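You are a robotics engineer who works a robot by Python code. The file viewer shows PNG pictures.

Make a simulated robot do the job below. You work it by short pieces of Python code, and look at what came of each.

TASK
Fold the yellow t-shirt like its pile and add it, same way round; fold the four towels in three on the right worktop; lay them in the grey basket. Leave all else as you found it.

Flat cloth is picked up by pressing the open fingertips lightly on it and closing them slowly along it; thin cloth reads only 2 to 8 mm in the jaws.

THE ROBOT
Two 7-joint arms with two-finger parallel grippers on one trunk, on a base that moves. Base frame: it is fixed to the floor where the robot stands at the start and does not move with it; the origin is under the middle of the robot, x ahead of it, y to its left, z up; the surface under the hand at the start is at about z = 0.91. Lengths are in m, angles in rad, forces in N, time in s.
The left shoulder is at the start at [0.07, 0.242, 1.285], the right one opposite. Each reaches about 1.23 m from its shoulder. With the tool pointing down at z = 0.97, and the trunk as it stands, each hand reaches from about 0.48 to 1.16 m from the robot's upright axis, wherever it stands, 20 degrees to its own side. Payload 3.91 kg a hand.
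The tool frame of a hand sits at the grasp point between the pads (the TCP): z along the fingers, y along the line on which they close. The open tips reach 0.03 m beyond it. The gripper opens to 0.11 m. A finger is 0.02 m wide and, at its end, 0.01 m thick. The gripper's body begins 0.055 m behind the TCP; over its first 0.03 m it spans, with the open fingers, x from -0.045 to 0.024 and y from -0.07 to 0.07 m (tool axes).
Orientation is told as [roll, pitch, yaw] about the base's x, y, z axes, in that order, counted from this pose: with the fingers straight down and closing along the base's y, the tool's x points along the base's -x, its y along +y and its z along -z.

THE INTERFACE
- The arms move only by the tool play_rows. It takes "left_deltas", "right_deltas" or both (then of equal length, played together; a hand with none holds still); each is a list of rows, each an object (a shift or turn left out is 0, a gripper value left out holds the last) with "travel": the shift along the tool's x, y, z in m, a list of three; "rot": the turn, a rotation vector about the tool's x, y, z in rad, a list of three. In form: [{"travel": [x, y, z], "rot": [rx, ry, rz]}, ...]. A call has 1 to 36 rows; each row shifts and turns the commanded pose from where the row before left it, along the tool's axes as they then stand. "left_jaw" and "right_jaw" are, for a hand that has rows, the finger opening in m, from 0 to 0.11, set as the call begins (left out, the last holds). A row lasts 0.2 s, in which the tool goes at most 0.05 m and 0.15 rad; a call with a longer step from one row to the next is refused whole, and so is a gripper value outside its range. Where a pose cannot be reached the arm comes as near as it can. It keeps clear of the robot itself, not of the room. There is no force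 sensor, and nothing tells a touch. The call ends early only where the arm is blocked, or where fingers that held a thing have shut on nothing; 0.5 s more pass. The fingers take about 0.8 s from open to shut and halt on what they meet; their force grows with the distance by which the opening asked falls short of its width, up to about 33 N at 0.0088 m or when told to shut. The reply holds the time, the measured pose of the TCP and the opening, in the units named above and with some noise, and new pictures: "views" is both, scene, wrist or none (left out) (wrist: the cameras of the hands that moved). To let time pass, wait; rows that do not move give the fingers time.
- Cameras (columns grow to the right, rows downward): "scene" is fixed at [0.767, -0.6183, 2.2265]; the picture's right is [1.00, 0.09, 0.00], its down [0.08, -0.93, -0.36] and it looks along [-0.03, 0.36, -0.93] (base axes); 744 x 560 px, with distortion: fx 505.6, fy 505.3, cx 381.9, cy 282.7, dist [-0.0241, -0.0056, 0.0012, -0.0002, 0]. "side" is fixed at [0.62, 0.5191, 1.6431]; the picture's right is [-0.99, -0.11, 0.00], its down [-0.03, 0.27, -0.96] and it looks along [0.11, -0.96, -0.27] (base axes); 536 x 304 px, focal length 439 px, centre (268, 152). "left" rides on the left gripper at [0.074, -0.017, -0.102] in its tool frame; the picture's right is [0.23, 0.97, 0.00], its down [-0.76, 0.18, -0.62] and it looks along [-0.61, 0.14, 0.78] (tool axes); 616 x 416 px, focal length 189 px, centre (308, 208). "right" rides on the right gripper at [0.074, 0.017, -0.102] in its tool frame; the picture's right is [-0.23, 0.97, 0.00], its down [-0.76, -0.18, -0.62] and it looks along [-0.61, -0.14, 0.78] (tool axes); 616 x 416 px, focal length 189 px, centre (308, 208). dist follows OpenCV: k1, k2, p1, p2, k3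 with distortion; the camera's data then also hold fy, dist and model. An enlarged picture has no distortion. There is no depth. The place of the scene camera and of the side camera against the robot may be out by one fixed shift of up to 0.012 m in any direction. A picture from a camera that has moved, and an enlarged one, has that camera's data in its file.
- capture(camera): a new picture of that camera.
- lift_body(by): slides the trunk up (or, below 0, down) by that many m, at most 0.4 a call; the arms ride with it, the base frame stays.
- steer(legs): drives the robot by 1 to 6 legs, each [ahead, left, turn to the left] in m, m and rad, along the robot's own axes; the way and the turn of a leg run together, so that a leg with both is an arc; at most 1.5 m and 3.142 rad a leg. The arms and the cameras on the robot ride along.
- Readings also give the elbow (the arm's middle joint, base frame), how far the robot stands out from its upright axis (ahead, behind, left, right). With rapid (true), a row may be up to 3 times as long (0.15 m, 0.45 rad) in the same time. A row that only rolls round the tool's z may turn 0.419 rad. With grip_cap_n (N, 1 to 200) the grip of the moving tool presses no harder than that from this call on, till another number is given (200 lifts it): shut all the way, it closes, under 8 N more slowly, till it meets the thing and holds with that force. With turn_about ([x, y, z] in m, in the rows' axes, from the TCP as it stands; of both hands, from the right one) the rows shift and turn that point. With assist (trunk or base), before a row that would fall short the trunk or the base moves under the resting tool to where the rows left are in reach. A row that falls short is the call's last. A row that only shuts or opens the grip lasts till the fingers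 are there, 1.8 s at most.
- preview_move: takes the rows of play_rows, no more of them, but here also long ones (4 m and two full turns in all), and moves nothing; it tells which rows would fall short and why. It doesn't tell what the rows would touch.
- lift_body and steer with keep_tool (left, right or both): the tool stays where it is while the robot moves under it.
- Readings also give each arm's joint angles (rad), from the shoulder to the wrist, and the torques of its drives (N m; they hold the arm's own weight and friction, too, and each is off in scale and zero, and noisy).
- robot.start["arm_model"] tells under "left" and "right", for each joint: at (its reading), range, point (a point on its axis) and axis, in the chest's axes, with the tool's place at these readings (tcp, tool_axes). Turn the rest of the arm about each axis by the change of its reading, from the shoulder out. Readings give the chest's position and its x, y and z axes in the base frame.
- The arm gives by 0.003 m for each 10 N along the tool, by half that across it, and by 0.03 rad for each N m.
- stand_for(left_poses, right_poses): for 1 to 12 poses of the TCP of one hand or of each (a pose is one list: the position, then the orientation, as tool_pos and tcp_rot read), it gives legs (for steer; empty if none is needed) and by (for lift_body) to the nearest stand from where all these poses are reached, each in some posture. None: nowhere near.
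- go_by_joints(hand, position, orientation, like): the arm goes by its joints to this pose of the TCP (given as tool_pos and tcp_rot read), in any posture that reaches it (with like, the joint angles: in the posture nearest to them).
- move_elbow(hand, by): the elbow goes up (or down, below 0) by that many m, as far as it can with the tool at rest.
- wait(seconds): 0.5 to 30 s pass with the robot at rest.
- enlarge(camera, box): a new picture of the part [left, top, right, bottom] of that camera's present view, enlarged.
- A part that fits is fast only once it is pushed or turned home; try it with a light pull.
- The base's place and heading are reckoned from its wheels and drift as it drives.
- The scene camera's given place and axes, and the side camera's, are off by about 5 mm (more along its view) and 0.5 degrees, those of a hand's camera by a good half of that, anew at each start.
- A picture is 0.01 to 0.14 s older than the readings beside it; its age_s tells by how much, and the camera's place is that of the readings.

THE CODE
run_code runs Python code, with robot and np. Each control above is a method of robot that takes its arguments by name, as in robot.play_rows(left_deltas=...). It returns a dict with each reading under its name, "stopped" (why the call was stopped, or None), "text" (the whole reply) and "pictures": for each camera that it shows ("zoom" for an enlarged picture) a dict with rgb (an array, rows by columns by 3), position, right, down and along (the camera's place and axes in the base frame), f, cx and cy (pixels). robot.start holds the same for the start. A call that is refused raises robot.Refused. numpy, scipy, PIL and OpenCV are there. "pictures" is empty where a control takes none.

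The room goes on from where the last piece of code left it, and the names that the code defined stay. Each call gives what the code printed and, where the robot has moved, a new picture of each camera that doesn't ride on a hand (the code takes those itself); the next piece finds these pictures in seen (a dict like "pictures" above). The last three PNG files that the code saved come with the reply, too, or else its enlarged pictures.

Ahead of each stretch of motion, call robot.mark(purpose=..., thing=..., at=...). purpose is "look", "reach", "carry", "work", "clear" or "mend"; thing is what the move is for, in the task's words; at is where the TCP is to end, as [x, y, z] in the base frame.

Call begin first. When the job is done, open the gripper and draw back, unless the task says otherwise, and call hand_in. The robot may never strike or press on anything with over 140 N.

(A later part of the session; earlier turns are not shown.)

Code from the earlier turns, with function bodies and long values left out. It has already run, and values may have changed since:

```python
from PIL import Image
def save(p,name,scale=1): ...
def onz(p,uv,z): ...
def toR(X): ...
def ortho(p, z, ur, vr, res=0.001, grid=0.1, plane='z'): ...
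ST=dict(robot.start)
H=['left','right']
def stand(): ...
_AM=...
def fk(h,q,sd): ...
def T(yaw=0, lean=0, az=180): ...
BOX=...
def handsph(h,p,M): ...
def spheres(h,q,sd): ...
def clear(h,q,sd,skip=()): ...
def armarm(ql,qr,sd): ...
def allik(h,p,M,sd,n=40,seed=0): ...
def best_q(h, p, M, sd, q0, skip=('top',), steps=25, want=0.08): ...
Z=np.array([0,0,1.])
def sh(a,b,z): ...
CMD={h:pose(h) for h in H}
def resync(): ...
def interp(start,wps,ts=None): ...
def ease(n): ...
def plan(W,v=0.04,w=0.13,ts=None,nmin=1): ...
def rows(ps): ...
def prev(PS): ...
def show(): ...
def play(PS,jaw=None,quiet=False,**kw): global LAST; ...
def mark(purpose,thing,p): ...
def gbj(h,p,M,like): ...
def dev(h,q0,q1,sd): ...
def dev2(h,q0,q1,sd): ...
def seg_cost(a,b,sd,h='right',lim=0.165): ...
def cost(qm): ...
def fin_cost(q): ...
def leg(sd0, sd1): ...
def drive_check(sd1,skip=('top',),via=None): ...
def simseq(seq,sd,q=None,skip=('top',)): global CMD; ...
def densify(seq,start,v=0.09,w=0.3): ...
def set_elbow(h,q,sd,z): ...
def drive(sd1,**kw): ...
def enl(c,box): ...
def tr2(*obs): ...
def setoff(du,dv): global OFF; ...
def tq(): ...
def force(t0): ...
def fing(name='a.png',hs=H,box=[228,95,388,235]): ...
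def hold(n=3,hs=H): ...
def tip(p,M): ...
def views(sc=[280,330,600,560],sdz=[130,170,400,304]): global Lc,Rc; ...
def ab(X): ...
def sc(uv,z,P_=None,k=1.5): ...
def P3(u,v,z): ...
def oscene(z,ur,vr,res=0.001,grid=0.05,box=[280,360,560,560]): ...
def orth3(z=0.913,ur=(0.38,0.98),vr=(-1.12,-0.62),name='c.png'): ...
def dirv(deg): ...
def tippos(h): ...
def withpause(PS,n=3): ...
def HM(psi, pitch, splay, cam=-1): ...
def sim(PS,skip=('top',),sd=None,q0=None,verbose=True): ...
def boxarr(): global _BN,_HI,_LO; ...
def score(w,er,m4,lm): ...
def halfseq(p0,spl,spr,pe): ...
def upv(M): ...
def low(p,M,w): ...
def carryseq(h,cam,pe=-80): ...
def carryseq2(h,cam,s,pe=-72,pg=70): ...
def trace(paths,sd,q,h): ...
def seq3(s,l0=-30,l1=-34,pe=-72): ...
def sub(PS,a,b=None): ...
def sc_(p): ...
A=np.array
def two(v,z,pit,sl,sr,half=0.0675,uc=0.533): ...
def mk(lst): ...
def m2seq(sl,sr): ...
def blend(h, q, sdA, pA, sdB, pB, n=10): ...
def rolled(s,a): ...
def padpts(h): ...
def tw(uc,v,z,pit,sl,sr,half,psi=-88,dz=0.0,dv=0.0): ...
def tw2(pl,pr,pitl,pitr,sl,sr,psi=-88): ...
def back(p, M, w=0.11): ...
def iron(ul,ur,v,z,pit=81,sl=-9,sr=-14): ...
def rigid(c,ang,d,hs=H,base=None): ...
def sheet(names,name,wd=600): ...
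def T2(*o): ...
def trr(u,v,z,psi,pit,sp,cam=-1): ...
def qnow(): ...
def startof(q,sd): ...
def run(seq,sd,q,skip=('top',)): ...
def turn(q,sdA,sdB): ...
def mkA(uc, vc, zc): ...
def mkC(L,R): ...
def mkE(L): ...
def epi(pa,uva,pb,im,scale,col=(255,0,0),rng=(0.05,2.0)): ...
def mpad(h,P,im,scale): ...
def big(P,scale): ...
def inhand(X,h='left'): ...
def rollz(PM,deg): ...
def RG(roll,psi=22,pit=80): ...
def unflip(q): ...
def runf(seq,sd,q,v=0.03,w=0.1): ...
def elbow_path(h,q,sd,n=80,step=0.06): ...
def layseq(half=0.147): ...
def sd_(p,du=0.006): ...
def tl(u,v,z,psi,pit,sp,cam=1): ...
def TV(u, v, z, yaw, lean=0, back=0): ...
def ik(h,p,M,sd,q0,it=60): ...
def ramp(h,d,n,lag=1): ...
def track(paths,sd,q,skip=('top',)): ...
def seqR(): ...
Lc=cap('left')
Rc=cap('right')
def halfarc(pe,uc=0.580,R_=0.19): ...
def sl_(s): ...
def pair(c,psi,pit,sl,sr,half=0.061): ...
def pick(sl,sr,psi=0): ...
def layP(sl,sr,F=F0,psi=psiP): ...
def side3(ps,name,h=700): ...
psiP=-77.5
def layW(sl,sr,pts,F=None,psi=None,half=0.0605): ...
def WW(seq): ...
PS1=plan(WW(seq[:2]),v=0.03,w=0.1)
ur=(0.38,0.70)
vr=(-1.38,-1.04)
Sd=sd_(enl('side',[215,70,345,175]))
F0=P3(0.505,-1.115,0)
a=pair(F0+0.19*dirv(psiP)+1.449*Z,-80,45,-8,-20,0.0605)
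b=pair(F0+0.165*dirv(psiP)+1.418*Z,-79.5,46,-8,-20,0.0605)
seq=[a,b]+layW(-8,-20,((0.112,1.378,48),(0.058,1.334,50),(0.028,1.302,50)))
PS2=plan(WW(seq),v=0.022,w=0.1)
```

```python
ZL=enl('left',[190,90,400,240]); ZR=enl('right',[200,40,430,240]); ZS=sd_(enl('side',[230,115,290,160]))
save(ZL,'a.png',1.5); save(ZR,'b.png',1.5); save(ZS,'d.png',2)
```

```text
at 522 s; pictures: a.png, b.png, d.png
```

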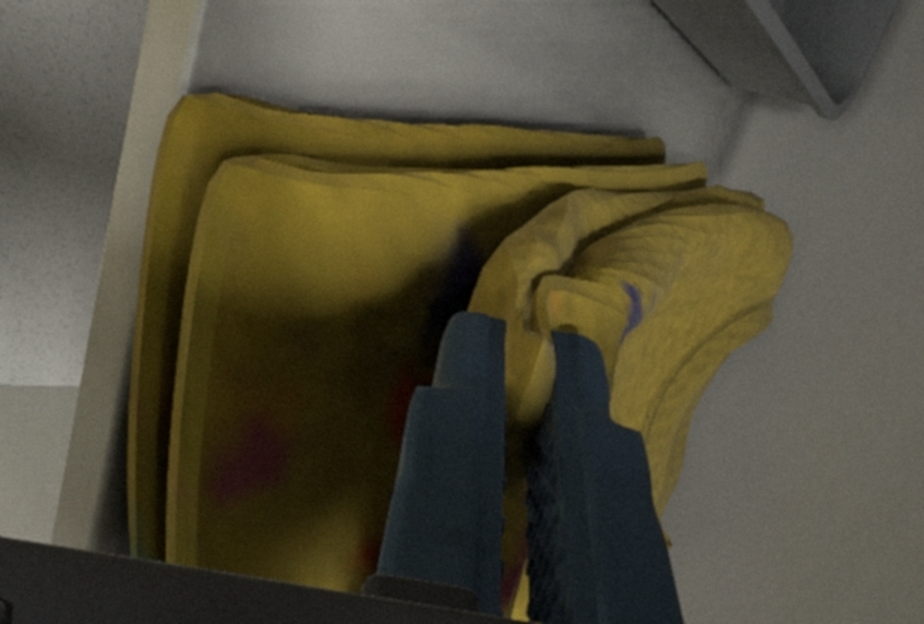

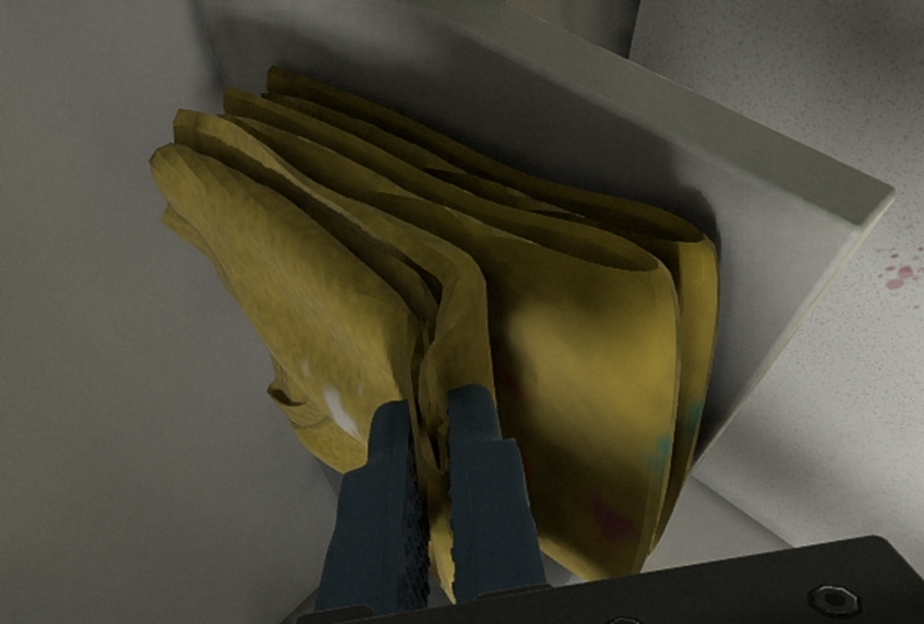

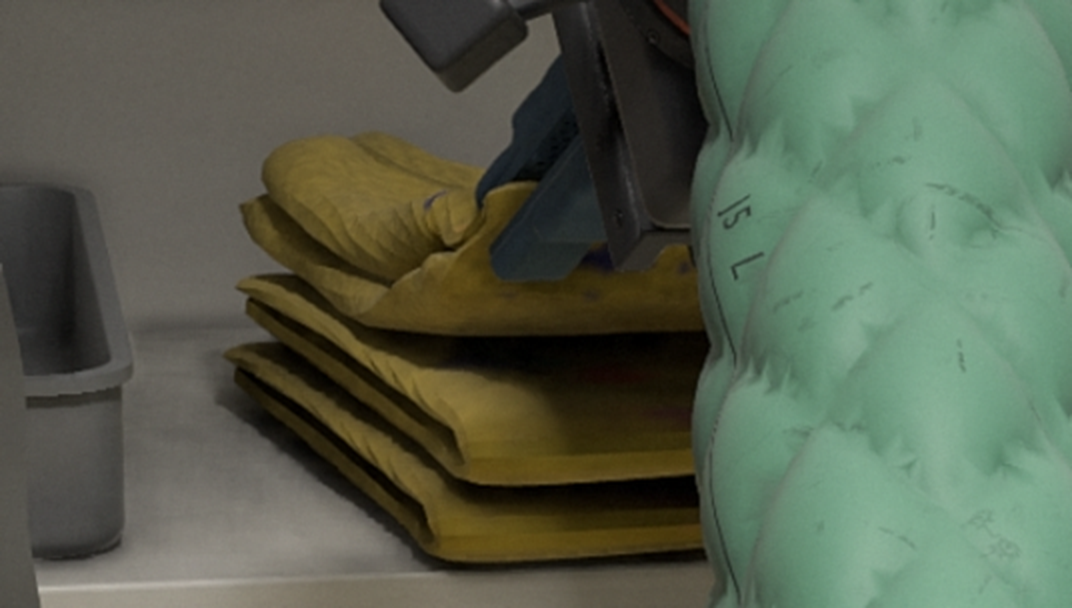

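```python
d=dirv(psiP)
def rowsof(h,offs): 
    p,M=CMD[h]; return [CMD[h]]+[(p+o,M) for o in offs]
offs=[-s*d+z*Z for s,z in ((0,0),(0,0),(0.002,0),(0.005,0),(0.009,0),(0.014,0),(0.022,0),(0.034,0),(0.05,0.002),(0.066,0.008),(0.078,0.018),(0.084,0.026))]
PS={h:rowsof(h,offs) for h in H}; sim(PS)
mark('clear','yellow t-shirt',F0-0.056*d+1.33*Z)
play(PS,jaw=0.09)
views([200,330,560,560],[215,90,325,170])
```

```text
sim left n 12 err 0.000 [ 0.92  0.43 -0.76  1.88  0.59 -1.39 -1.17] elb [ 0.55 -0.47  1.21] (0.61, 'q6', 12) [('pile', (0.068, 0)), ('blue', (0.076, 3)), ('shelf', (0.107, 2))]
 sim right n 12 err 0.000 [ 0.88  0.41 -0.81  2.05  0.16 -1.81 -0.31] elb [-0.06 -1.1   1.19] (0.19, 'q6', 12) [('pile', (0.058, 2)), ('shelf', (0.093, 2)), ('grail', (0.133, 2))]
 arms 0.034
  left [ 0.5438 -1.0235  1.3477] d [0.8 2.4 0.6] rot err 0.005 w 0.0905 q [ 0.92  0.45 -0.75  1.9   0.6  -1.4  -1.17] elb [ 0.54 -0.46  1.21]
  right [ 0.4186 -1.0548  1.3447] d [-0.5 -0.2 -1.4] rot err 0.007 w 0.0901 q [ 0.88  0.4  -0.82  2.06  0.15 -1.83 -0.32] elb [-0.06 -1.1   1.19]
  stand [-0.121  -0.4599 -0.7473  1.4941] t 526.8 stopped None
at 527 s; pictures: scene, side, a.png, b.png
```

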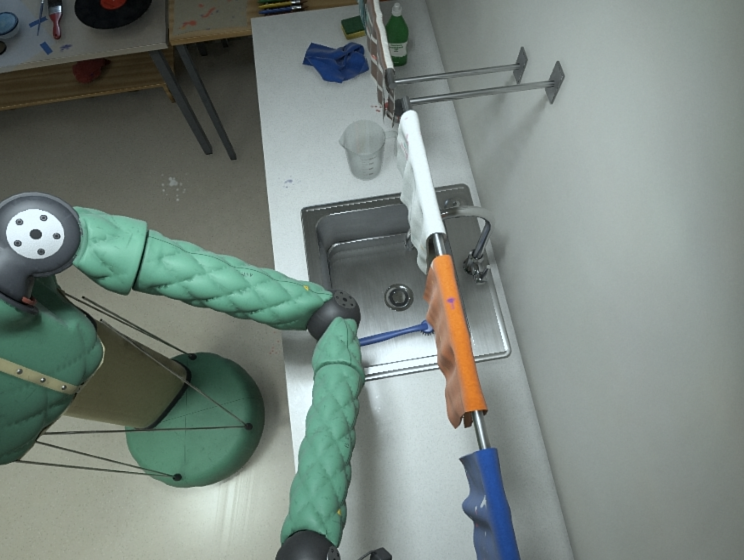

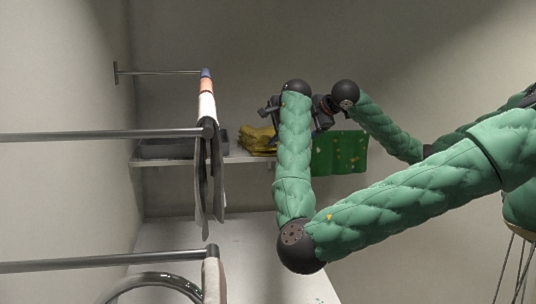

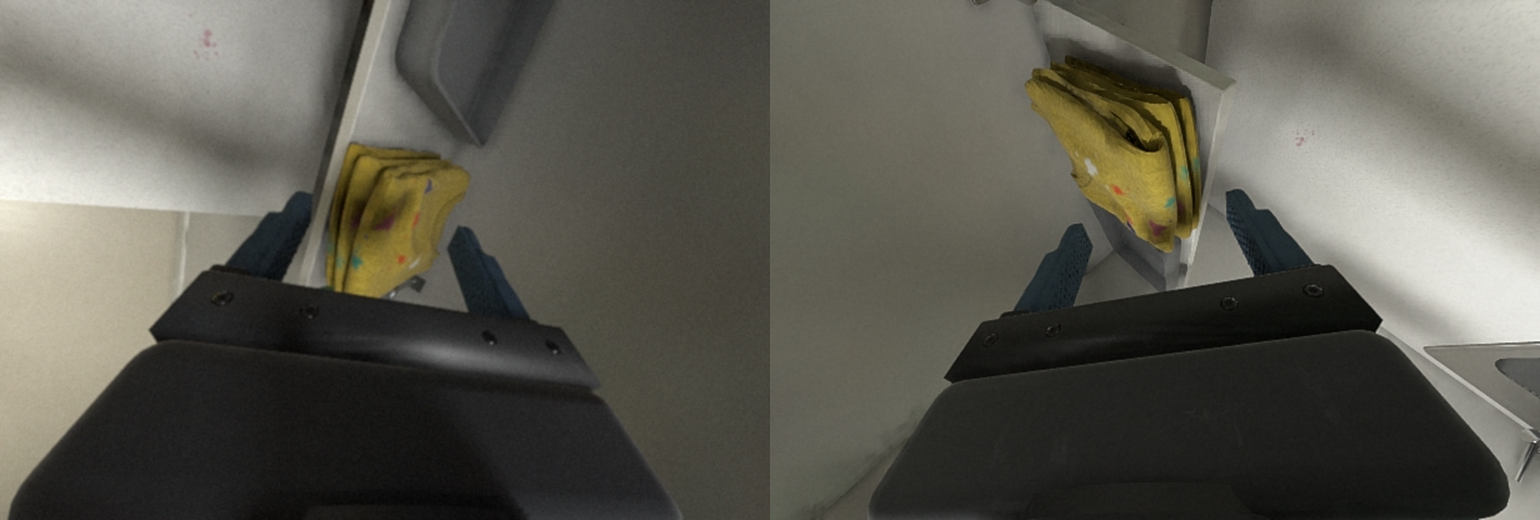

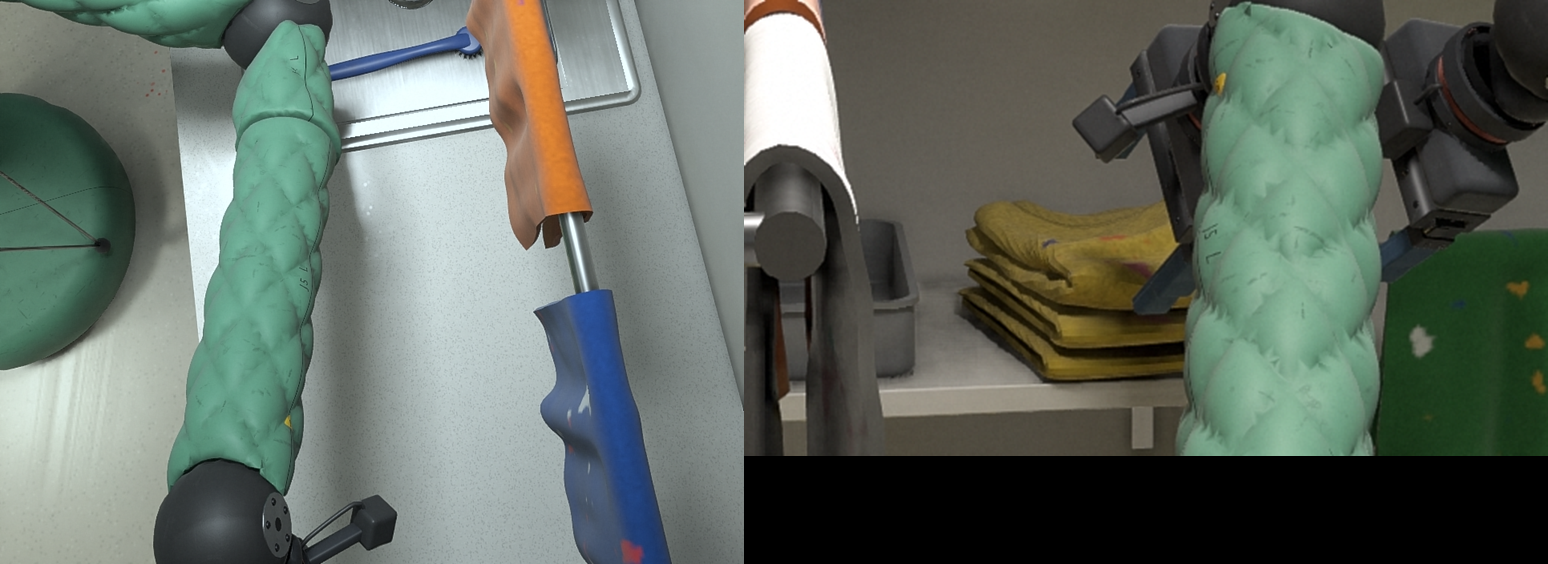

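```python
ZL=enl('left',[230,95,400,245]); ZR=enl('right',[180,35,380,215]); ZS=sd_(enl('side',[230,115,290,160]))
Image.fromarray(np.hstack([big(ZL,1.25),big(ZR,1.25)])).save('a.png')
ur=(0.38,0.70);vr=(-1.38,-1.04)
Image.fromarray(np.hstack([ortho(ZL,1.285,ur,vr,res=0.0005,grid=0.05),ortho(ZR,1.285,ur,vr,res=0.0005,grid=0.05)])).save('b.png')
save(ZS,'d.png',2)
```

```text
at 527 s; pictures: a.png, b.png, d.png
```

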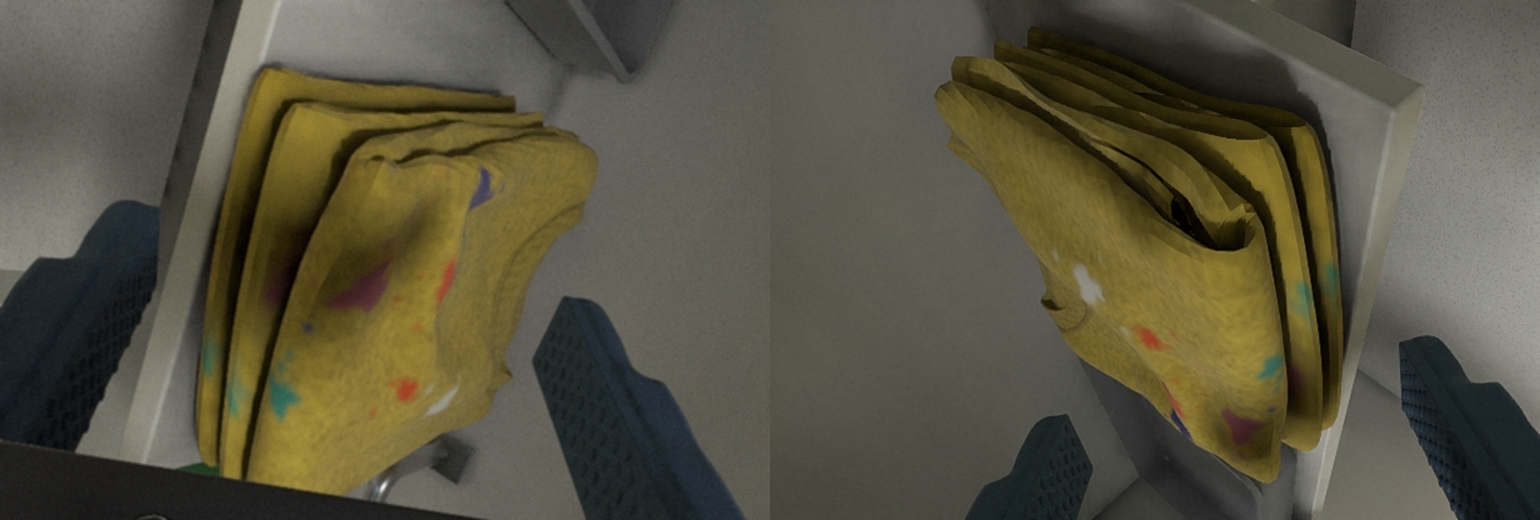

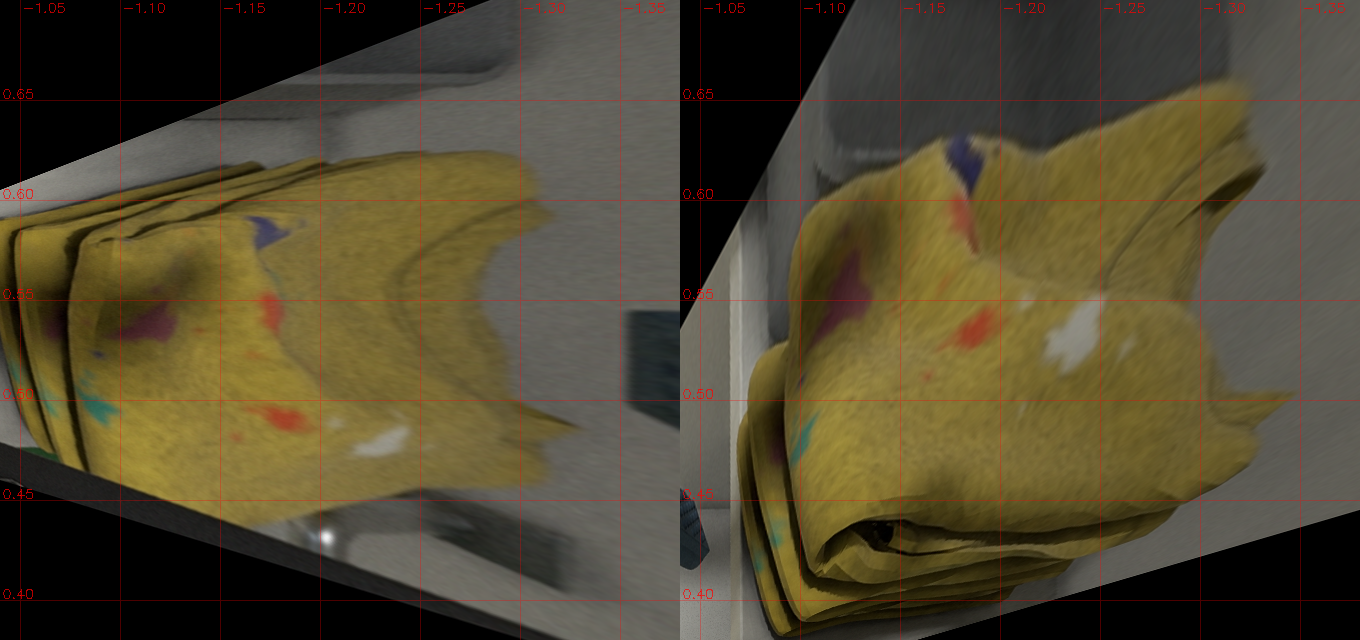

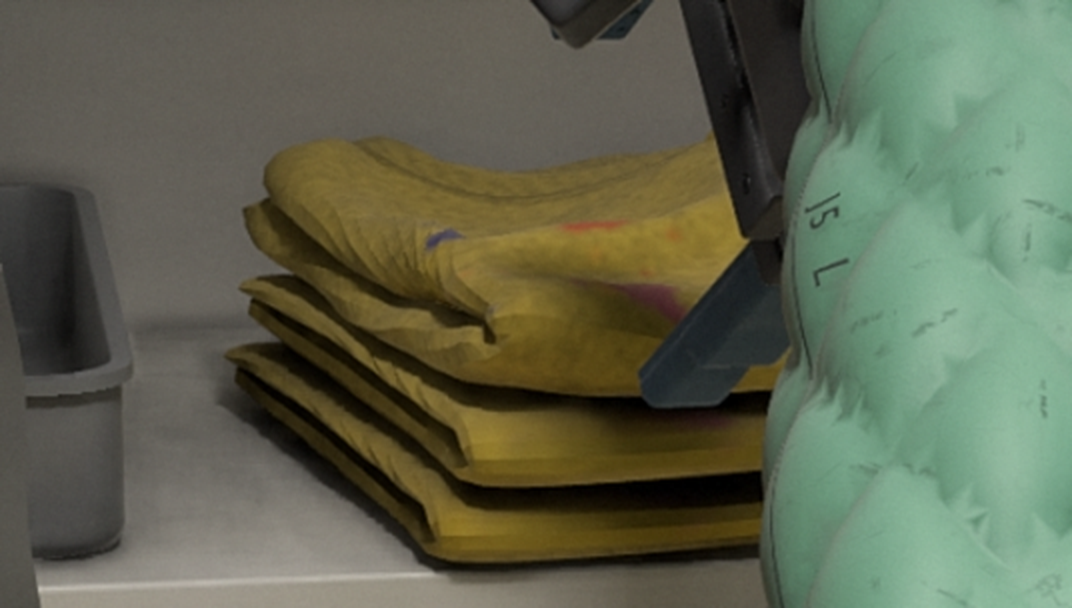

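```python
BOX['pile']=(A([0.42,-1.32,1.22]),A([0.635,-1.095,1.30])); boxarr()
def PP(u,v,z,pit,sl,sr,half=0.10,psi=0): return pair((u,v,z),psi,pit,sl,sr,half)
def towel_seq(vc,vw,pit,sl,sr,sl2=None,sr2=None):
    sl2=sl if sl2 is None else sl2; sr2=sr if sr2 is None else sr2
    vm=(vc+vw)/2
    S=[('pre',[PP(0.655,vc,1.31,pit,sl,sr)]),('grasp',[PP(0.715,vc,1.395,pit,sl,sr)]),
       ('pull',[PP(0.63,vc,1.47,115,sl,sr),PP(0.53,vc,1.53,80,sl,sr),PP(0.44,vm,1.50,55,sl2,sr2),PP(0.355,vw,1.32,40,sl2,sr2),PP(0.35,vw,1.13,25,sl2,sr2)]),
       ('drag',[PP(0.43,vw,0.99,15,sl2,sr2),PP(0.55,vw,0.955,5,sl2,sr2),PP(0.70,vw,0.95,0,sl2,sr2)]),
       ('foldA',[PP(0.67,vw,1.02,0,sl2,sr2),PP(0.60,vw,1.05,3,sl2,sr2),PP(0.53,vw,1.0,5,sl2,sr2),PP(0.51,vw,0.93,5,sl2,sr2)]),
       ('toB',[PP(0.45,vw,1.0,25,sl2,sr2),PP(0.35,vw,0.97,55,sl2,sr2),PP(0.385,vw,0.915,62,sl2,sr2)]),
       ('foldB',[PP(0.42,vw,0.99,55,sl2,sr2),PP(0.49,vw,1.03,25,sl2,sr2),PP(0.56,vw,0.99,0,sl2,sr2),PP(0.585,vw,0.94,-10,sl2,sr2)])]
    return [(n,WW(s)) for n,s in S]
q0={h:A(ST[h+'_joint angles']) for h in H}
print(q0)
```

```text
{'left': array([ 0.915,  0.447, -0.747,  1.902,  0.599, -1.405, -1.169]), 'right': array([ 0.876,  0.398, -0.815,  2.061,  0.152, -1.829, -0.316])}
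at 527 s; pictures: none, as the robot has not moved
```

```python
import time
def track2(paths,sd,q,skip=()):
    q={h:np.array(q[h]) for h in H}; w=(9,''); er=0; lm=(9,''); jv=(0,'')
    idx=[_BN.index(s) for s in skip if s in _BN]
    for i,d in enumerate(paths):
        for h in d:
            qo=q[h]; q[h],e=ik(h,*d[h],sd,q[h],12); er=max(er,e)
            dq=np.abs(q[h]-qo)
            if dq.max()>jv[0]: jv=(round(float(dq.max()),2),h[0]+' q%d %d'%(dq.argmax()+1,i))
            rg=_AM[h]['rg']; m=np.minimum(q[h]-rg[:,0],rg[:,1]-q[h])
            if m.min()<lm[0]: lm=(round(float(m.min()),2),h[0]+' q%d %d'%(m.argmin()+1,i))
            C,Rr=spheres(h,q[h],sd)
            ds=np.linalg.norm(np.maximum(np.maximum(_LO[:,None]-C,C-_HI[:,None]),0),axis=2)-Rr
            ds[0,:12]+=0.04
            ds[idx]=9
            k=np.unravel_index(ds.argmin(),ds.shape)
            if ds[k]<w[0]: w=(round(float(ds[k]),3),h[0]+' '+_BN[k[0]]+' s%d %d'%(k[1],i))
        a=armarm(q['left'],q['right'],sd)+0.025
        if a<w[0]: w=(round(float(a),3),'arms %d'%i)
    return w,round(float(er),3),lm,jv,q
def run2(seq,sd,q,skip=()): return track2(densify(seq,startof(q,sd)),sd,q,skip)
def steps(seq,sd,q,skip=()):
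    for s in seq:
        r=run2([s],sd,q,skip); q=r[-1]; print('%-6s'%s[0],r[:-1],*[(q[h].round(2),fk(h,q[h],sd)[2][3].round(2)) for h in s[1]])
    return q
sd0=stand()
def goto_blend(q,sdA,sdB,P):
    return {h:blend(h,q[h],sdA,fk(h,q[h],sdA)[:2],sdB,P[h])[0] for h in H}
t0=time.time(); res=[]
mid=PP(0.50,-0.90,1.25,75,8,-8)
for u in (-0.2,-0.12,-0.04):
  for v in (-0.5,-0.62,-0.74):
    for hd in (-0.4,-0.2,0.0):
      for cz in (1.494,1.38):
        sd=A([u,v,hd,cz]); q=goto_blend(q0,sd0,sd,mid)
        r=run2(towel_seq(-0.898,-0.84,145,10,-10),sd,q,('blue',)); res.append((sd,r[:-1]))
print(time.time()-t0)
for sd,r in sorted(res,key=lambda x:-min(x[1][0][0],0.06)-min(x[1][2][0],0.3)*0.2+x[1][1]*5)[:25]: print(sd,r)
```

```text
15.662780046463013
[-0.2   -0.5    0.     1.494] ((-0.026, 'r pile s9 1'), 0.053, (0.01, 'l q2 15'), (0.81, 'r q6 10'))
[-0.2   -0.5   -0.2    1.494] ((-0.026, 'r pile s9 1'), 0.062, (0.01, 'l q2 14'), (0.67, 'r q5 34'))
[-0.2  -0.74  0.    1.38] ((-0.07, 'r wallR s18 0'), 0.07, (0.03, 'l q4 16'), (0.93, 'r q7 38'))
[-0.2  -0.74 -0.2   1.38] ((-0.07, 'r green s18 10'), 0.074, (0.02, 'r q4 17'), (0.72, 'l q5 13'))
[-0.2   -0.5   -0.4    1.494] ((-0.026, 'r pile s9 1'), 0.094, (0.04, 'l q6 29'), (0.62, 'r q5 39'))
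[-0.12  -0.5   -0.2    1.494] ((-0.032, 'r pile s23 27'), 0.094, (0.01, 'l q2 14'), (0.68, 'r q5 38'))
[-0.2   -0.62  -0.4    1.494] ((-0.062, 'r wallR s19 12'), 0.089, (0.01, 'l q2 15'), (0.55, 'l q7 13'))
[-0.2  -0.5  -0.4   1.38] ((-0.026, 'r pile s9 1'), 0.102, (0.01, 'l q2 15'), (0.52, 'l q7 13'))
[-0.2   -0.62  -0.2    1.494] ((-0.062, 'r wallR s19 11'), 0.102, (0.02, 'l q2 22'), (0.57, 'r q5 34'))
[-0.2  -0.74 -0.4   1.38] ((-0.07, 'r green s18 12'), 0.102, (0.03, 'r q2 6'), (0.58, 'l q5 13'))
[-0.12  -0.5    0.     1.494] ((-0.041, 'r pile s26 7'), 0.109, (0.01, 'l q2 15'), (0.87, 'r q2 35'))
[-0.04  -0.5    0.     1.494] ((-0.051, 'r pile s26 7'), 0.107, (0.01, 'l q2 14'), (1.58, 'r q7 31'))
[-0.2   -0.62   0.     1.494] ((-0.062, 'r wallR s19 0'), 0.109, (0.01, 'l q2 14'), (0.81, 'r q5 3'))
[-0.12  -0.5   -0.4    1.494] ((-0.026, 'r pile s9 1'), 0.117, (0.03, 'l q4 15'), (0.59, 'r q5 34'))
[-0.12 -0.74  0.    1.38] ((-0.07, 'r green s17 10'), 0.11, (0.02, 'r q4 12'), (0.61, 'l q5 13'))
[-0.12  -0.62  -0.2    1.494] ((-0.062, 'r wallR s19 11'), 0.113, (0.02, 'l q2 24'), (0.57, 'r q6 3'))
[-0.2  -0.5  -0.2   1.38] ((-0.026, 'r pile s9 1'), 0.122, (0.01, 'l q2 16'), (0.66, 'r q5 35'))
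[-0.04  -0.5   -0.2    1.494] ((-0.027, 'r shelf s25 7'), 0.122, (0.01, 'l q2 13'), (0.75, 'r q6 10'))
[-0.2   -0.74   0.     1.494] ((-0.07, 'r wallR s18 0'), 0.117, (0.03, 'l q2 24'), (0.89, 'r q5 9'))
[-0.2  -0.62 -0.2   1.38] ((-0.062, 'r wallR s19 11'), 0.118, (0.01, 'l q2 14'), (0.54, 'l q7 13'))
[-0.04  -0.5   -0.4    1.494] ((-0.044, 'r pile s23 27'), 0.125, (0.01, 'l q2 14'), (0.62, 'r q5 35'))
[-0.2   -0.74  -0.2    1.494] ((-0.07, 'r grail s18 11'), 0.125, (0.01, 'l q2 14'), (0.73, 'r q6 3'))
[-0.12 -0.5   0.    1.38] ((-0.051, 'r pile s26 7'), 0.13, (0.01, 'l q2 16'), (1.12, 'r q5 13'))
[-0.2  -0.62  0.    1.38] ((-0.062, 'r wallR s19 0'), 0.13, (0.01, 'l q2 16'), (0.74, 'r q2 9'))
[-0.12 -0.5  -0.2   1.38] ((-0.046, 'r pile s23 27'), 0.134, (0.01, 'l q2 16'), (0.73, 'r q5 38'))
at 527 s; pictures: none, as the robot has not moved
```

```python
for sd in (A([-0.25,-0.55,-0.25,1.494]),A([-0.32,-0.62,-0.15,1.45])):
    print(sd); q=goto_blend(q0,sd0,sd,mid); print({h:q[h].round(2) for h in H})
    steps(towel_seq(-0.898,-0.82,145,15,15,10,-5),sd,q,('blue',))
print(ST['trunk travel left (down, up)'], ST['stands out'])
p,M,pts,axs=fk('left',q0['left'],sd0); print(np.linalg.norm(pts[3]-pts[1]),np.linalg.norm(pts[5]-pts[3]),np.linalg.norm(p-pts[5]), pts.round(3))
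```

```text
[-0.25  -0.55  -0.25   1.494]
{'left': array([ 0.65,  0.23, -0.97,  2.01, -0.48, -1.53, -0.52]), 'right': array([ 0.62,  0.99, -0.78,  2.06,  0.29, -0.6 , -0.68])}
pre    ((-0.013, 'r pile s9 1'), 0.0, (0.04, 'r q2 5'), (0.87, 'r q5 4')) (array([ 0.89,  0.34, -1.21,  1.4 , -1.74, -1.14,  0.36]), array([ 0.32, -0.29,  1.17])) (array([ 0.5 , -0.13,  0.07,  1.36, -0.01,  0.65, -1.45]), array([ 0.06, -0.81,  1.04]))
grasp  ((0.029, 'r pile s9 1'), 0.0, (0.03, 'r q2 0'), (0.08, 'r q1 0')) (array([ 0.99,  0.33, -1.16,  1.35, -1.68, -1.04,  0.38]), array([ 0.35, -0.3 ,  1.22])) (array([ 0.65, -0.15,  0.08,  1.28, -0.01,  0.58, -1.48]), array([ 0.13, -0.81,  1.09]))
pull   ((0.029, 'r pile s9 0'), 0.062, (0.01, 'l q2 10'), (0.43, 'r q6 3')) (array([ 0.17, -0.16, -0.46,  2.21, -0.23, -1.97, -1.03]), array([-0.02, -0.46,  0.98])) (array([ 0.28,  0.46, -0.27,  2.21,  0.6 , -1.82, -1.25]), array([-0.13, -1.07,  1.03]))
drag   ((0.099, 'r shelf s9 1'), 0.0, (0.02, 'l q2 0'), (0.33, 'r q4 5')) (array([ 0.72, -0.12, -0.09,  1.03,  0.14, -1.68, -1.15]), array([ 0.24, -0.49,  1.11])) (array([ 0.93,  0.08, -0.51,  0.74,  0.54, -1.58, -1.54]), array([ 0.2 , -0.94,  1.2 ]))
foldA  ((0.066, 'r shelf s9 1'), 0.0, (0.03, 'l q2 3'), (0.32, 'r q4 1')) (array([ 0.33, -0.14, -0.21,  1.6 ,  0.05, -1.79, -1.07]), array([ 0.07, -0.46,  1.  ])) (array([ 0.51,  0.3 , -0.46,  1.5 ,  0.55, -1.73, -1.38]), array([ 0.  , -1.01,  1.05]))
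toB    ((0.107, 'r shelf s9 0'), 0.0, (0.04, 'l q2 0'), (0.38, 'r q6 3')) (array([-0.12,  0.04, -0.57,  1.9 , -0.74, -0.91, -0.68]), array([-0.15, -0.32,  0.95])) (array([-0.11,  0.42, -0.29,  1.94,  0.29, -0.6 , -1.43]), array([-0.3, -1. ,  1. ]))
foldB  ((0.077, 'r shelf s9 3'), 0.0, (0.03, 'l q2 3'), (0.37, 'r q6 1')) (array([ 0.56, -0.14, -0.12,  1.27,  0.19, -1.92, -1.08]), array([ 0.17, -0.49,  1.06])) (array([ 0.76,  0.19, -0.54,  1.08,  0.61, -1.86, -1.42]), array([ 0.13, -0.98,  1.13]))
[-0.32 -0.62 -0.15  1.45]
{'left': array([ 0.72,  0.23, -0.9 ,  1.97, -0.34, -1.42, -0.6 ]), 'right': array([ 0.69,  0.94, -0.76,  2.05,  0.29, -0.74, -0.66])}
pre    ((-0.013, 'r pile s9 1'), 0.0, (0.41, 'r q2 3'), (1.06, 'r q5 3')) (array([ 0.92,  0.28, -1.09,  1.29, -1.85, -0.99,  0.53]), array([ 0.24, -0.34,  1.14])) (array([ 0.66,  0.26, -0.48,  1.31, -2.12, -0.87,  1.  ]), array([ 0.05, -1.04,  1.05]))
grasp  ((0.029, 'r pile s9 1'), 0.0, (0.47, 'r q2 0'), (0.08, 'r q1 1')) (array([ 1.04,  0.25, -1.06,  1.2 , -1.81, -0.91,  0.57]), array([ 0.27, -0.36,  1.19])) (array([ 0.82,  0.21, -0.47,  1.19, -2.1 , -0.8 ,  0.99]), array([ 0.11, -1.03,  1.11]))
pull   ((0.029, 'r pile s9 0'), 0.0, (0.08, 'r q6 9'), (0.98, 'r q7 1')) (array([ 0.96,  0.54, -1.17,  2.15,  0.72, -1.69, -0.12]), array([ 0.23, -0.2 ,  1.18])) (array([ 0.46,  0.54, -0.41,  2.17,  0.67, -1.82, -1.02]), array([-0.08, -1.17,  1.04]))
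drag   ((0.079, 'r shelf s25 4'), 0.0, (0.23, 'r q6 0'), (0.38, 'r q4 5')) (array([ 1.12,  0.18, -1.12,  0.77,  1.14, -1.38, -0.92]), array([ 0.29, -0.4 ,  1.23])) (array([ 1.07,  0.09, -0.62,  0.57,  0.66, -1.53, -1.48]), array([ 0.2 , -0.97,  1.22]))
foldA  ((0.057, 'r pile s24 1'), 0.0, (0.18, 'r q6 2'), (0.36, 'r q4 1')) (array([ 0.92,  0.44, -1.18,  1.5 ,  0.99, -1.4 , -0.49]), array([ 0.23, -0.25,  1.15])) (array([ 0.64,  0.36, -0.57,  1.45,  0.66, -1.71, -1.22]), array([ 0.02, -1.09,  1.05]))
toB    ((0.1, 'r shelf s27 0'), 0.0, (0.34, 'r q6 0'), (0.43, 'l q5 2')) (array([ 0.74,  0.55, -1.5 ,  1.92, -0.33, -1.32,  0.08]), array([ 0.15, -0.19,  1.09])) (array([ 0.03,  0.51, -0.44,  1.96,  0.04, -0.71, -1.04]), array([-0.27, -1.12,  0.97]))
foldB  ((0.067, 'r shelf s25 4'), 0.0, (0.19, 'r q6 4'), (0.43, 'l q5 2')) (array([ 1.06,  0.31, -1.2 ,  1.1 ,  1.29, -1.49, -0.71]), array([ 0.27, -0.33,  1.2 ])) (array([ 0.89,  0.24, -0.67,  1.  ,  0.78, -1.81, -1.3 ]), array([ 0.13, -1.04,  1.14]))
[-0.94, 0.0] [0.92, 0.27, 0.55, 0.52]
0.5420810172504716 0.500576117398101 0.1900305355158577 [[ 0.046 -0.398  1.494]
 [ 0.105 -0.334  1.494]
 [ 0.237 -0.361  1.404]
 [ 0.549 -0.458  1.209]
 [ 0.549 -0.604  1.283]
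 [ 0.486 -0.879  1.472]
 [ 0.503 -0.918  1.437]]
at 527 s; pictures: none, as the robot has not moved
```

```python
def towel_seq(vc,vw,pit,sl,sr,sl2=None,sr2=None):
    sl2=sl if sl2 is None else sl2; sr2=sr if sr2 is None else sr2
    vm=(vc+vw)/2
    S=[('pre',[PP(0.655,vc,1.345,pit,sl,sr,0.098)]),('grasp',[PP(0.722,vc,1.39,pit,sl,sr,0.098)]),
       ('pull',[PP(0.64,vc,1.46,105,sl,sr),PP(0.54,vc,1.50,75,sl,sr),PP(0.45,vm,1.46,55,sl2,sr2),PP(0.37,vw,1.31,40,sl2,sr2),PP(0.365,vw,1.13,28,sl2,sr2)]),
       ('drag',[PP(0.44,vw,0.99,20,sl2,sr2),PP(0.55,vw,0.955,15,sl2,sr2),PP(0.69,vw,0.96,10,sl2,sr2)]),
       ('foldA',[PP(0.67,vw,1.02,5,sl2,sr2),PP(0.60,vw,1.05,3,sl2,sr2),PP(0.53,vw,1.0,5,sl2,sr2),PP(0.51,vw,0.93,5,sl2,sr2)]),
       ('toB',[PP(0.45,vw,1.0,25,sl2,sr2),PP(0.35,vw,0.97,55,sl2,sr2),PP(0.385,vw,0.915,62,sl2,sr2)]),
       ('foldB',[PP(0.42,vw,0.99,55,sl2,sr2),PP(0.49,vw,1.03,25,sl2,sr2),PP(0.56,vw,0.99,0,sl2,sr2),PP(0.585,vw,0.94,-10,sl2,sr2)])]
    return [(n,WW(s)) for n,s in S]
def sc(r): return -min(r[0][0],0.05)-min(r[2][0],0.25)*0.15+r[1]*5+max(0,r[3][0]-0.5)*0.03
t0=time.time(); res=[]
for u in (-0.32,-0.25,-0.18):
  for v in (-0.5,-0.6,-0.7):
    for hd in (-0.45,-0.3,-0.15):
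      for cz in (1.494,1.42):
       for sl,sr in ((5,18),(15,18)):
        sd=A([u,v,hd,cz])
        r=run2(towel_seq(-0.898,-0.80,130,sl,sr,sl,sr-10),sd,q0,('blue',)); res.append((sd,sl,sr,r[:-1]))
print(time.time()-t0)
for x in sorted(res,key=lambda x:sc(x[-1]))[:22]: print(*x)
```

```text
25.196646213531494
[-0.32  -0.5   -0.3    1.494] 15 18 ((0.039, 'r pile s9 6'), 0.0, (0.01, 'l q2 13'), (1.01, 'l q5 4'))
[-0.32  -0.5   -0.15   1.494] 15 18 ((0.039, 'r pile s9 6'), 0.0, (0.01, 'l q2 13'), (1.06, 'l q5 4'))
[-0.32 -0.7  -0.3   1.42] 15 18 ((-0.058, 'r green s19 11'), 0.0, (0.02, 'l q6 12'), (0.51, 'l q5 4'))
[-0.32  -0.6   -0.3    1.494] 15 18 ((0.005, 'r grail s19 13'), 0.01, (0.01, 'l q2 14'), (1.13, 'l q5 4'))
[-0.32 -0.7  -0.15  1.42] 15 18 ((-0.062, 'r green s19 10'), 0.0, (0.09, 'l q6 13'), (1.0, 'l q7 5'))
[-0.32  -0.5   -0.45   1.494] 15 18 ((0.039, 'r pile s9 6'), 0.019, (0.01, 'l q2 14'), (0.92, 'l q5 4'))
[-0.25 -0.7  -0.15  1.42] 15 18 ((-0.065, 'r grail s18 16'), 0.0, (0.03, 'l q4 14'), (0.83, 'l q5 7'))
[-0.25  -0.5   -0.15   1.494] 15 18 ((0.028, 'r grail s19 9'), 0.018, (0.01, 'l q2 12'), (0.92, 'l q5 4'))
[-0.32  -0.6   -0.15   1.494] 15 18 ((-0.008, 'r grail s19 14'), 0.019, (0.07, 'l q2 15'), (1.16, 'l q5 4'))
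[-0.32  -0.5   -0.3    1.494] 5 18 ((0.039, 'r pile s9 7'), 0.031, (0.01, 'l q2 14'), (0.62, 'l q7 9'))
[-0.32 -0.7  -0.45  1.42] 15 18 ((-0.037, 'r grail s19 11'), 0.017, (0.02, 'r q2 23'), (0.52, 'l q6 7'))
[-0.32  -0.5   -0.15   1.494] 5 18 ((0.039, 'r pile s9 6'), 0.031, (0.01, 'l q2 9'), (0.71, 'l q5 4'))
[-0.32  -0.5   -0.45   1.494] 5 18 ((0.039, 'r pile s9 7'), 0.032, (0.01, 'l q2 14'), (0.64, 'r q7 9'))
[-0.32  -0.6   -0.3    1.494] 5 18 ((0.005, 'r grail s19 14'), 0.025, (0.01, 'l q2 14'), (0.7, 'l q7 9'))
[-0.32 -0.5  -0.15  1.42] 15 18 ((0.039, 'r pile s9 6'), 0.034, (0.01, 'l q2 13'), (0.99, 'l q5 4'))
[-0.32 -0.5  -0.3   1.42] 15 18 ((0.039, 'r pile s9 6'), 0.035, (0.01, 'l q2 13'), (0.85, 'l q5 4'))
[-0.32  -0.6   -0.15   1.494] 5 18 ((-0.008, 'r grail s19 14'), 0.026, (0.01, 'l q2 13'), (0.85, 'l q5 4'))
[-0.32  -0.7   -0.15   1.494] 15 18 ((-0.054, 'r green s19 9'), 0.019, (0.01, 'l q2 13'), (0.54, 'l q5 5'))
[-0.32  -0.7   -0.45   1.494] 15 18 ((-0.036, 'r grail s19 34'), 0.034, (0.03, 'l q4 14'), (0.67, 'l q5 4'))
[-0.18  -0.5   -0.45   1.494] 15 18 ((0.032, 'r grail s19 9'), 0.062, (0.02, 'l q2 16'), (0.6, 'l q5 4'))
[-0.32  -0.6   -0.45   1.494] 15 18 ((0.029, 'r grail s19 13'), 0.062, (0.03, 'r q2 24'), (1.05, 'l q5 4'))
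[-0.18  -0.5   -0.15   1.494] 15 18 ((0.011, 'r grail s19 9'), 0.061, (0.01, 'l q2 13'), (0.74, 'l q5 4'))
at 527 s; pictures: none, as the robot has not moved
```

```python
def towel_seq(vc,vw,pit,sl,sr,sl2,sr2,pn=40,pl=28):
    vm=(vc+vw)/2
    S=[('pre',[PP(0.655,vc,1.345,pit,sl,sr,0.098)]),('grasp',[PP(0.722,vc,1.39,pit,sl,sr,0.098)]),
       ('pull',[PP(0.64,vc,1.45,105,sl,sr),PP(0.55,vc,1.47,78,sl,sr),PP(0.46,vm,1.42,58,sl2,sr2),PP(0.375,vw,1.29,pn,sl2,sr2),PP(0.375,vw,1.13,pl,sl2,sr2)]),
       ('drag',[PP(0.45,vw,0.99,20,sl2,sr2),PP(0.55,vw,0.955,15,sl2,sr2),PP(0.69,vw,0.96,12,sl2,sr2)]),
       ('foldA',[PP(0.67,vw,1.02,8,sl2,sr2),PP(0.60,vw,1.05,5,sl2,sr2),PP(0.53,vw,1.0,5,sl2,sr2),PP(0.51,vw,0.93,5,sl2,sr2)]),
       ('toB',[PP(0.45,vw,1.0,25,sl2,sr2),PP(0.35,vw,0.97,55,sl2,sr2),PP(0.385,vw,0.915,62,sl2,sr2)]),
       ('foldB',[PP(0.42,vw,0.99,55,sl2,sr2),PP(0.49,vw,1.03,25,sl2,sr2),PP(0.56,vw,0.99,0,sl2,sr2),PP(0.585,vw,0.94,-8,sl2,sr2)])]
    return [(n,WW(s)) for n,s in S]
rng=np.random.default_rng(1)
lo=A([-0.42,-0.68,-0.5,1.34, -5,15, -10,-12, 30,15]); hi=A([-0.2,-0.42,0.05,1.494, 22,24, 10,0, 60,45])
def ev(x):
    sd=x[:4]; sl,sr=x[4],x[5]
    return run2(towel_seq(-0.898,-0.73,130,sl,sr,sl+x[6],sr+x[7],x[8],x[9]),sd,q0,('blue',))[:-1]
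def evolve(ev,lo,hi,T,pop=None,score=None):
    score=score or sc; pop=pop or []; t0=time.time()
    while time.time()-t0<T:
        if len(pop)<60 or rng.random()<0.15: x=lo+(hi-lo)*rng.random(len(lo))
        else:
            pop.sort(key=lambda p:p[0]); x=np.clip(pop[int(rng.integers(0,10))][1]+(hi-lo)*rng.normal(0,0.13,len(lo)),lo,hi)
        r=ev(x); pop.append((score(r),x,r))
    pop.sort(key=lambda p:p[0]); return pop
pop=evolve(ev,lo,hi,55)
print(len(pop))
for s,x,r in pop[:12]: print(round(s,4),x.round(2),r)
```

```text
260
-0.0524 [ -0.23  -0.42  -0.26   1.49   9.15  23.17  -1.8  -11.46  56.09  40.85] ((0.051, 'l orange s4 6'), 0.0, (0.04, 'l q2 10'), (0.62, 'l q5 4'))
-0.0505 [ -0.22  -0.44  -0.29   1.49   4.2   23.07  -0.85 -11.97  58.85  44.64] ((0.046, 'arms 2'), 0.0, (0.03, 'l q6 13'), (0.47, 'l q5 4'))
-0.0502 [ -0.23  -0.43  -0.31   1.49   5.99  21.54   5.2  -11.63  57.9   41.81] ((0.049, 'r pile s9 8'), 0.0, (0.01, 'l q2 11'), (0.51, 'r q5 9'))
-0.0494 [ -0.25  -0.42  -0.3    1.49   8.3   23.79   4.54 -12.    52.08  40.19] ((0.05, 'arms 1'), 0.0, (0.02, 'l q2 9'), (0.62, 'l q5 4'))
-0.0491 [ -0.23  -0.42  -0.17   1.49   5.21  23.     9.07 -11.5   48.67  45.  ] ((0.051, 'arms 2'), 0.0, (0.01, 'l q2 9'), (0.58, 'l q5 4'))
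-0.049 [ -0.36  -0.49  -0.05   1.36   2.38  21.48  10.   -10.52  49.42  42.14] ((0.049, 'r pile s9 8'), 0.0, (0.01, 'l q2 17'), (0.55, 'l q7 9'))
-0.0486 [ -0.25  -0.47  -0.39   1.49   9.28  21.19  -0.16 -11.26  47.58  45.  ] ((0.048, 'r pile s9 8'), 0.0, (0.01, 'l q2 14'), (0.53, 'l q5 5'))
-0.0485 [ -0.23  -0.42  -0.27   1.49   7.27  22.3    6.07 -12.    49.86  45.  ] ((0.051, 'r pile s9 7'), 0.0, (0.01, 'l q2 12'), (0.6, 'l q5 4'))
-0.0485 [-0.3  -0.45 -0.34  1.44  6.66 24.   10.   -8.57 47.73 36.19] ((0.047, 'arms 2'), 0.0, (0.01, 'l q2 14'), (0.5, 'l q5 5'))
-0.0485 [ -0.25  -0.42  -0.28   1.47   7.59  22.79   6.49 -12.    50.1   43.35] ((0.05, 'arms 1'), 0.0, (0.01, 'l q2 12'), (0.6, 'l q5 4'))
-0.0485 [-0.22 -0.42 -0.23  1.49  8.05 22.46 -1.   -9.16 54.04 44.78] ((0.051, 'r pile s9 5'), 0.0, (0.01, 'l q2 13'), (0.6, 'l q5 4'))
-0.0485 [ -0.25  -0.42  -0.27   1.46   7.81  22.75  -0.68 -11.    51.88  45.  ] ((0.051, 'arms 1'), 0.0, (0.01, 'l q2 13'), (0.6, 'l q5 4'))
at 527 s; pictures: none, as the robot has not moved
```

```python
sdT=A([-0.26,-0.45,-0.25,1.494])
q=steps(towel_seq(-0.898,-0.73,130,8,22,8,10,52,42),sdT,q0,('blue',))
print('orange'); q=steps(towel_seq(-0.615,-0.73,130,8,0,8,0,52,42),sdT,q,('blue','orange'))
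print('white'); q=steps(towel_seq(-0.345,-0.73,130,0,-8,4,-4,52,42),sdT,q,('blue','orange','white'))
drive_check(sdT)
```

```text
pre    ((0.05, 'r pile s9 5'), 0.0, (0.23, 'l q2 5'), (0.65, 'l q5 4')) (array([ 0.71, -0.01, -0.78,  1.34, -1.76, -0.86,  0.13]), array([ 0.23, -0.35,  1.1 ])) (array([ 0.77,  0.58, -0.81,  1.48, -1.4 , -0.91,  0.69]), array([ 0.02, -1.05,  1.17]))
grasp  ((0.05, 'r pile s9 0'), 0.0, (0.24, 'l q2 0'), (0.16, 'r q4 0')) (array([ 0.83, -0.02, -0.75,  1.21, -1.74, -0.81,  0.19]), array([ 0.27, -0.37,  1.15])) (array([ 0.89,  0.5 , -0.82,  1.32, -1.4 , -0.85,  0.71]), array([ 0.08, -1.03,  1.2 ]))
pull   ((0.05, 'r pile s9 0'), 0.0, (0.03, 'l q2 3'), (0.53, 'l q7 1')) (array([ 0.16, -0.06, -0.57,  2.18, -0.38, -1.7 , -0.97]), array([-0.02, -0.31,  0.97])) (array([ 0.78,  0.94, -1.12,  2.24,  0.4 , -1.38, -0.55]), array([-0.1 , -1.17,  1.26]))
drag   ((0.101, 'arms 0'), 0.0, (0.06, 'l q2 2'), (0.29, 'r q4 4')) (array([ 0.65, -0.1 , -0.18,  1.17,  0.06, -1.57, -1.12]), array([ 0.2 , -0.38,  1.09])) (array([ 1.06,  0.31, -1.21,  1.  ,  0.81, -1.34, -1.13]), array([ 0.17, -0.94,  1.25]))
foldA  ((0.085, 'l orange s29 1'), 0.0, (0.03, 'l q2 3'), (0.21, 'r q4 1')) (array([ 0.36, -0.13, -0.24,  1.55,  0.04, -1.79, -1.05]), array([ 0.07, -0.37,  1.01])) (array([ 0.91,  0.56, -1.22,  1.49,  0.83, -1.51, -0.95]), array([ 0.06, -1.05,  1.21]))
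toB    ((0.101, 'arms 0'), 0.0, (0.05, 'l q2 0'), (0.4, 'r q5 2')) (array([-0.06,  0.06, -0.62,  1.87, -0.77, -0.98, -0.61]), array([-0.13, -0.22,  0.95])) (array([ 0.46,  0.84, -1.19,  1.93, -0.4 , -0.95, -0.15]), array([-0.16, -1.12,  1.15]))
foldB  ((0.101, 'arms 0'), 0.0, (0.03, 'l q2 3'), (0.4, 'r q5 1')) (array([ 0.58, -0.14, -0.15,  1.24,  0.16, -1.89, -1.06]), array([ 0.17, -0.39,  1.06])) (array([ 1.06,  0.37, -1.29,  1.1 ,  1.01, -1.62, -1.13]), array([ 0.16, -0.97,  1.25]))
orange
pre    ((0.102, 'arms 0'), 0.0, (0.07, 'l q2 0'), (0.64, 'l q5 8')) (array([ 0.37,  0.15, -0.33,  1.76, -1.91, -0.44,  0.25]), array([ 0.11, -0.22,  1.01])) (array([ 0.71,  0.37, -0.86,  1.58, -1.68, -0.69,  0.6 ]), array([ 0.06, -0.95,  1.12]))
grasp  ((0.046, 'l white s4 0'), 0.0, (0.31, 'l q2 0'), (0.15, 'r q4 0')) (array([ 0.51,  0.14, -0.3 ,  1.64, -1.88, -0.39,  0.25]), array([ 0.17, -0.24,  1.04])) (array([ 0.83,  0.3 , -0.86,  1.44, -1.67, -0.64,  0.65]), array([ 0.11, -0.93,  1.16]))
pull   ((0.054, 'l white s3 0'), 0.024, (0.05, 'l q6 6'), (0.8, 'l q7 0')) (array([ 0.24,  0.05, -0.65,  2.18, -0.29, -1.75, -0.83]), array([ 0.03, -0.27,  0.97])) (array([ 0.7 ,  0.98, -1.  ,  2.23,  0.53, -1.19, -0.66]), array([-0.13, -1.18,  1.26]))
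drag   ((0.123, 'r grail s19 1'), 0.0, (0.15, 'l q2 4'), (0.29, 'r q4 4')) (array([ 0.67, -0.03, -0.31,  1.17,  0.18, -1.56, -1.03]), array([ 0.22, -0.35,  1.09])) (array([ 1.04,  0.33, -1.13,  0.99,  0.95, -1.28, -1.24]), array([ 0.16, -0.96,  1.24]))
foldA  ((0.126, 'arms 0'), 0.0, (0.1, 'l q6 2'), (0.21, 'r q4 1')) (array([ 0.39, -0.03, -0.35,  1.55,  0.17, -1.78, -0.93]), array([ 0.1 , -0.32,  1.01])) (array([ 0.87,  0.59, -1.15,  1.48,  0.96, -1.43, -1.03]), array([ 0.05, -1.06,  1.2 ]))
toB    ((0.124, 'l top s4 4'), 0.0, (0.16, 'l q2 0'), (0.42, 'r q5 3')) (array([ 0.02,  0.17, -0.74,  1.87, -0.74, -1.08, -0.48]), array([-0.07, -0.18,  0.96])) (array([ 0.31,  0.85, -0.99,  1.93, -0.3 , -0.69, -0.32]), array([-0.21, -1.11,  1.14]))
foldB  ((0.108, 'r grail s19 2'), 0.0, (0.1, 'l q2 5'), (0.42, 'r q5 1')) (array([ 0.59, -0.07, -0.25,  1.24,  0.28, -1.87, -0.99]), array([ 0.19, -0.36,  1.07])) (array([ 1.06,  0.4 , -1.27,  1.08,  1.16, -1.55, -1.18]), array([ 0.15, -0.99,  1.25]))
white
pre    ((0.104, 'l tap s0 9'), 0.0, (0.06, 'l q2 9'), (0.47, 'r q5 7')) (array([ 0.28, -0.11,  0.36,  1.88, -0.9 ,  0.23, -0.8 ]), array([ 0.04, -0.32,  0.99])) (array([ 0.8 ,  0.1 , -1.08,  1.48, -1.64, -0.75,  0.39]), array([ 0.14, -0.82,  1.13]))
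grasp  ((0.039, 'l tap s0 0'), 0.0, (0.12, 'l q2 0'), (0.15, 'r q4 0')) (array([ 0.42, -0.05,  0.33,  1.77, -0.91,  0.18, -0.78]), array([ 0.12, -0.31,  1.01])) (array([ 0.91,  0.04, -1.06,  1.33, -1.63, -0.71,  0.46]), array([ 0.18, -0.8 ,  1.17]))
pull   ((0.081, 'l tap s0 0'), 0.0, (0.04, 'l q6 8'), (0.58, 'r q5 1')) (array([ 1.18,  0.48, -1.61,  2.16,  0.44, -1.76,  0.27]), array([ 0.38, -0.14,  1.3 ])) (array([ 0.33,  0.75, -0.5 ,  2.22,  0.56, -1.32, -1.02]), array([-0.17, -1.09,  1.12]))
drag   ((0.126, 'arms 0'), 0.0, (0.35, 'l q6 0'), (0.29, 'r q4 4')) (array([ 1.16,  0.35, -1.48,  1.15,  1.08, -1.21, -0.47]), array([ 0.38, -0.21,  1.29])) (array([ 0.89,  0.24, -0.75,  0.98,  0.72, -1.4 , -1.4 ]), array([ 0.15, -0.91,  1.18]))
foldA  ((0.126, 'arms 0'), 0.0, (0.29, 'r q6 2'), (0.21, 'r q4 1')) (array([ 1.08,  0.45, -1.52,  1.54,  1.05, -1.31, -0.2 ]), array([ 0.36, -0.14,  1.25])) (array([ 0.64,  0.45, -0.72,  1.47,  0.76, -1.6 , -1.23]), array([ 0.01, -0.99,  1.11]))
toB    ((0.126, 'r top s4 4'), 0.0, (0.3, 'l q6 3'), (0.37, 'l q5 2')) (array([ 1.01,  0.38, -1.94,  1.85, -0.15, -1.66,  0.47]), array([ 0.33, -0.17,  1.21])) (array([ 0.01,  0.62, -0.51,  1.92,  0.06, -0.56, -0.99]), array([-0.28, -1.  ,  1.05]))
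foldB  ((0.126, 'arms 0'), 0.0, (0.31, 'r q6 5'), (0.39, 'l q5 2')) (array([ 1.16,  0.37, -1.52,  1.22,  1.39, -1.34, -0.48]), array([ 0.38, -0.19,  1.28])) (array([ 0.88,  0.32, -0.86,  1.07,  0.89, -1.7 , -1.31]), array([ 0.13, -0.94,  1.18]))
[(('left', 'orange'), 0.076), (('left', 'blue'), 0.078), (('left', 'white'), 0.111), (('right', 'pile'), 0.115), (('left', 'rail'), 0.125)]
at 527 s; pictures: none, as the robot has not moved
```

```python
mark('reach','blue towel',P3(0.722,-0.898,1.39))
r=drive(sdT)
views([330,200,560,560],[130,50,330,260])
```

```text
left [ 0.5841 -0.6429  1.3489] d [0. 0. 0.] rot err 0.000 w 0.0905 q [ 0.92  0.45 -0.74  1.9   0.6  -1.4  -1.17] elb [ 0.32 -0.14  1.21]
  right [ 0.4881 -0.728   1.3462] d [0. 0. 0.] rot err 0.000 w 0.0901 q [ 0.88  0.4  -0.82  2.06  0.15 -1.83 -0.32] elb [ 0.08 -0.99  1.19]
  stand [-0.2636 -0.4526 -0.2723  1.4941] t 529.2 stopped None
at 529 s; pictures: scene, side, a.png, b.png
```

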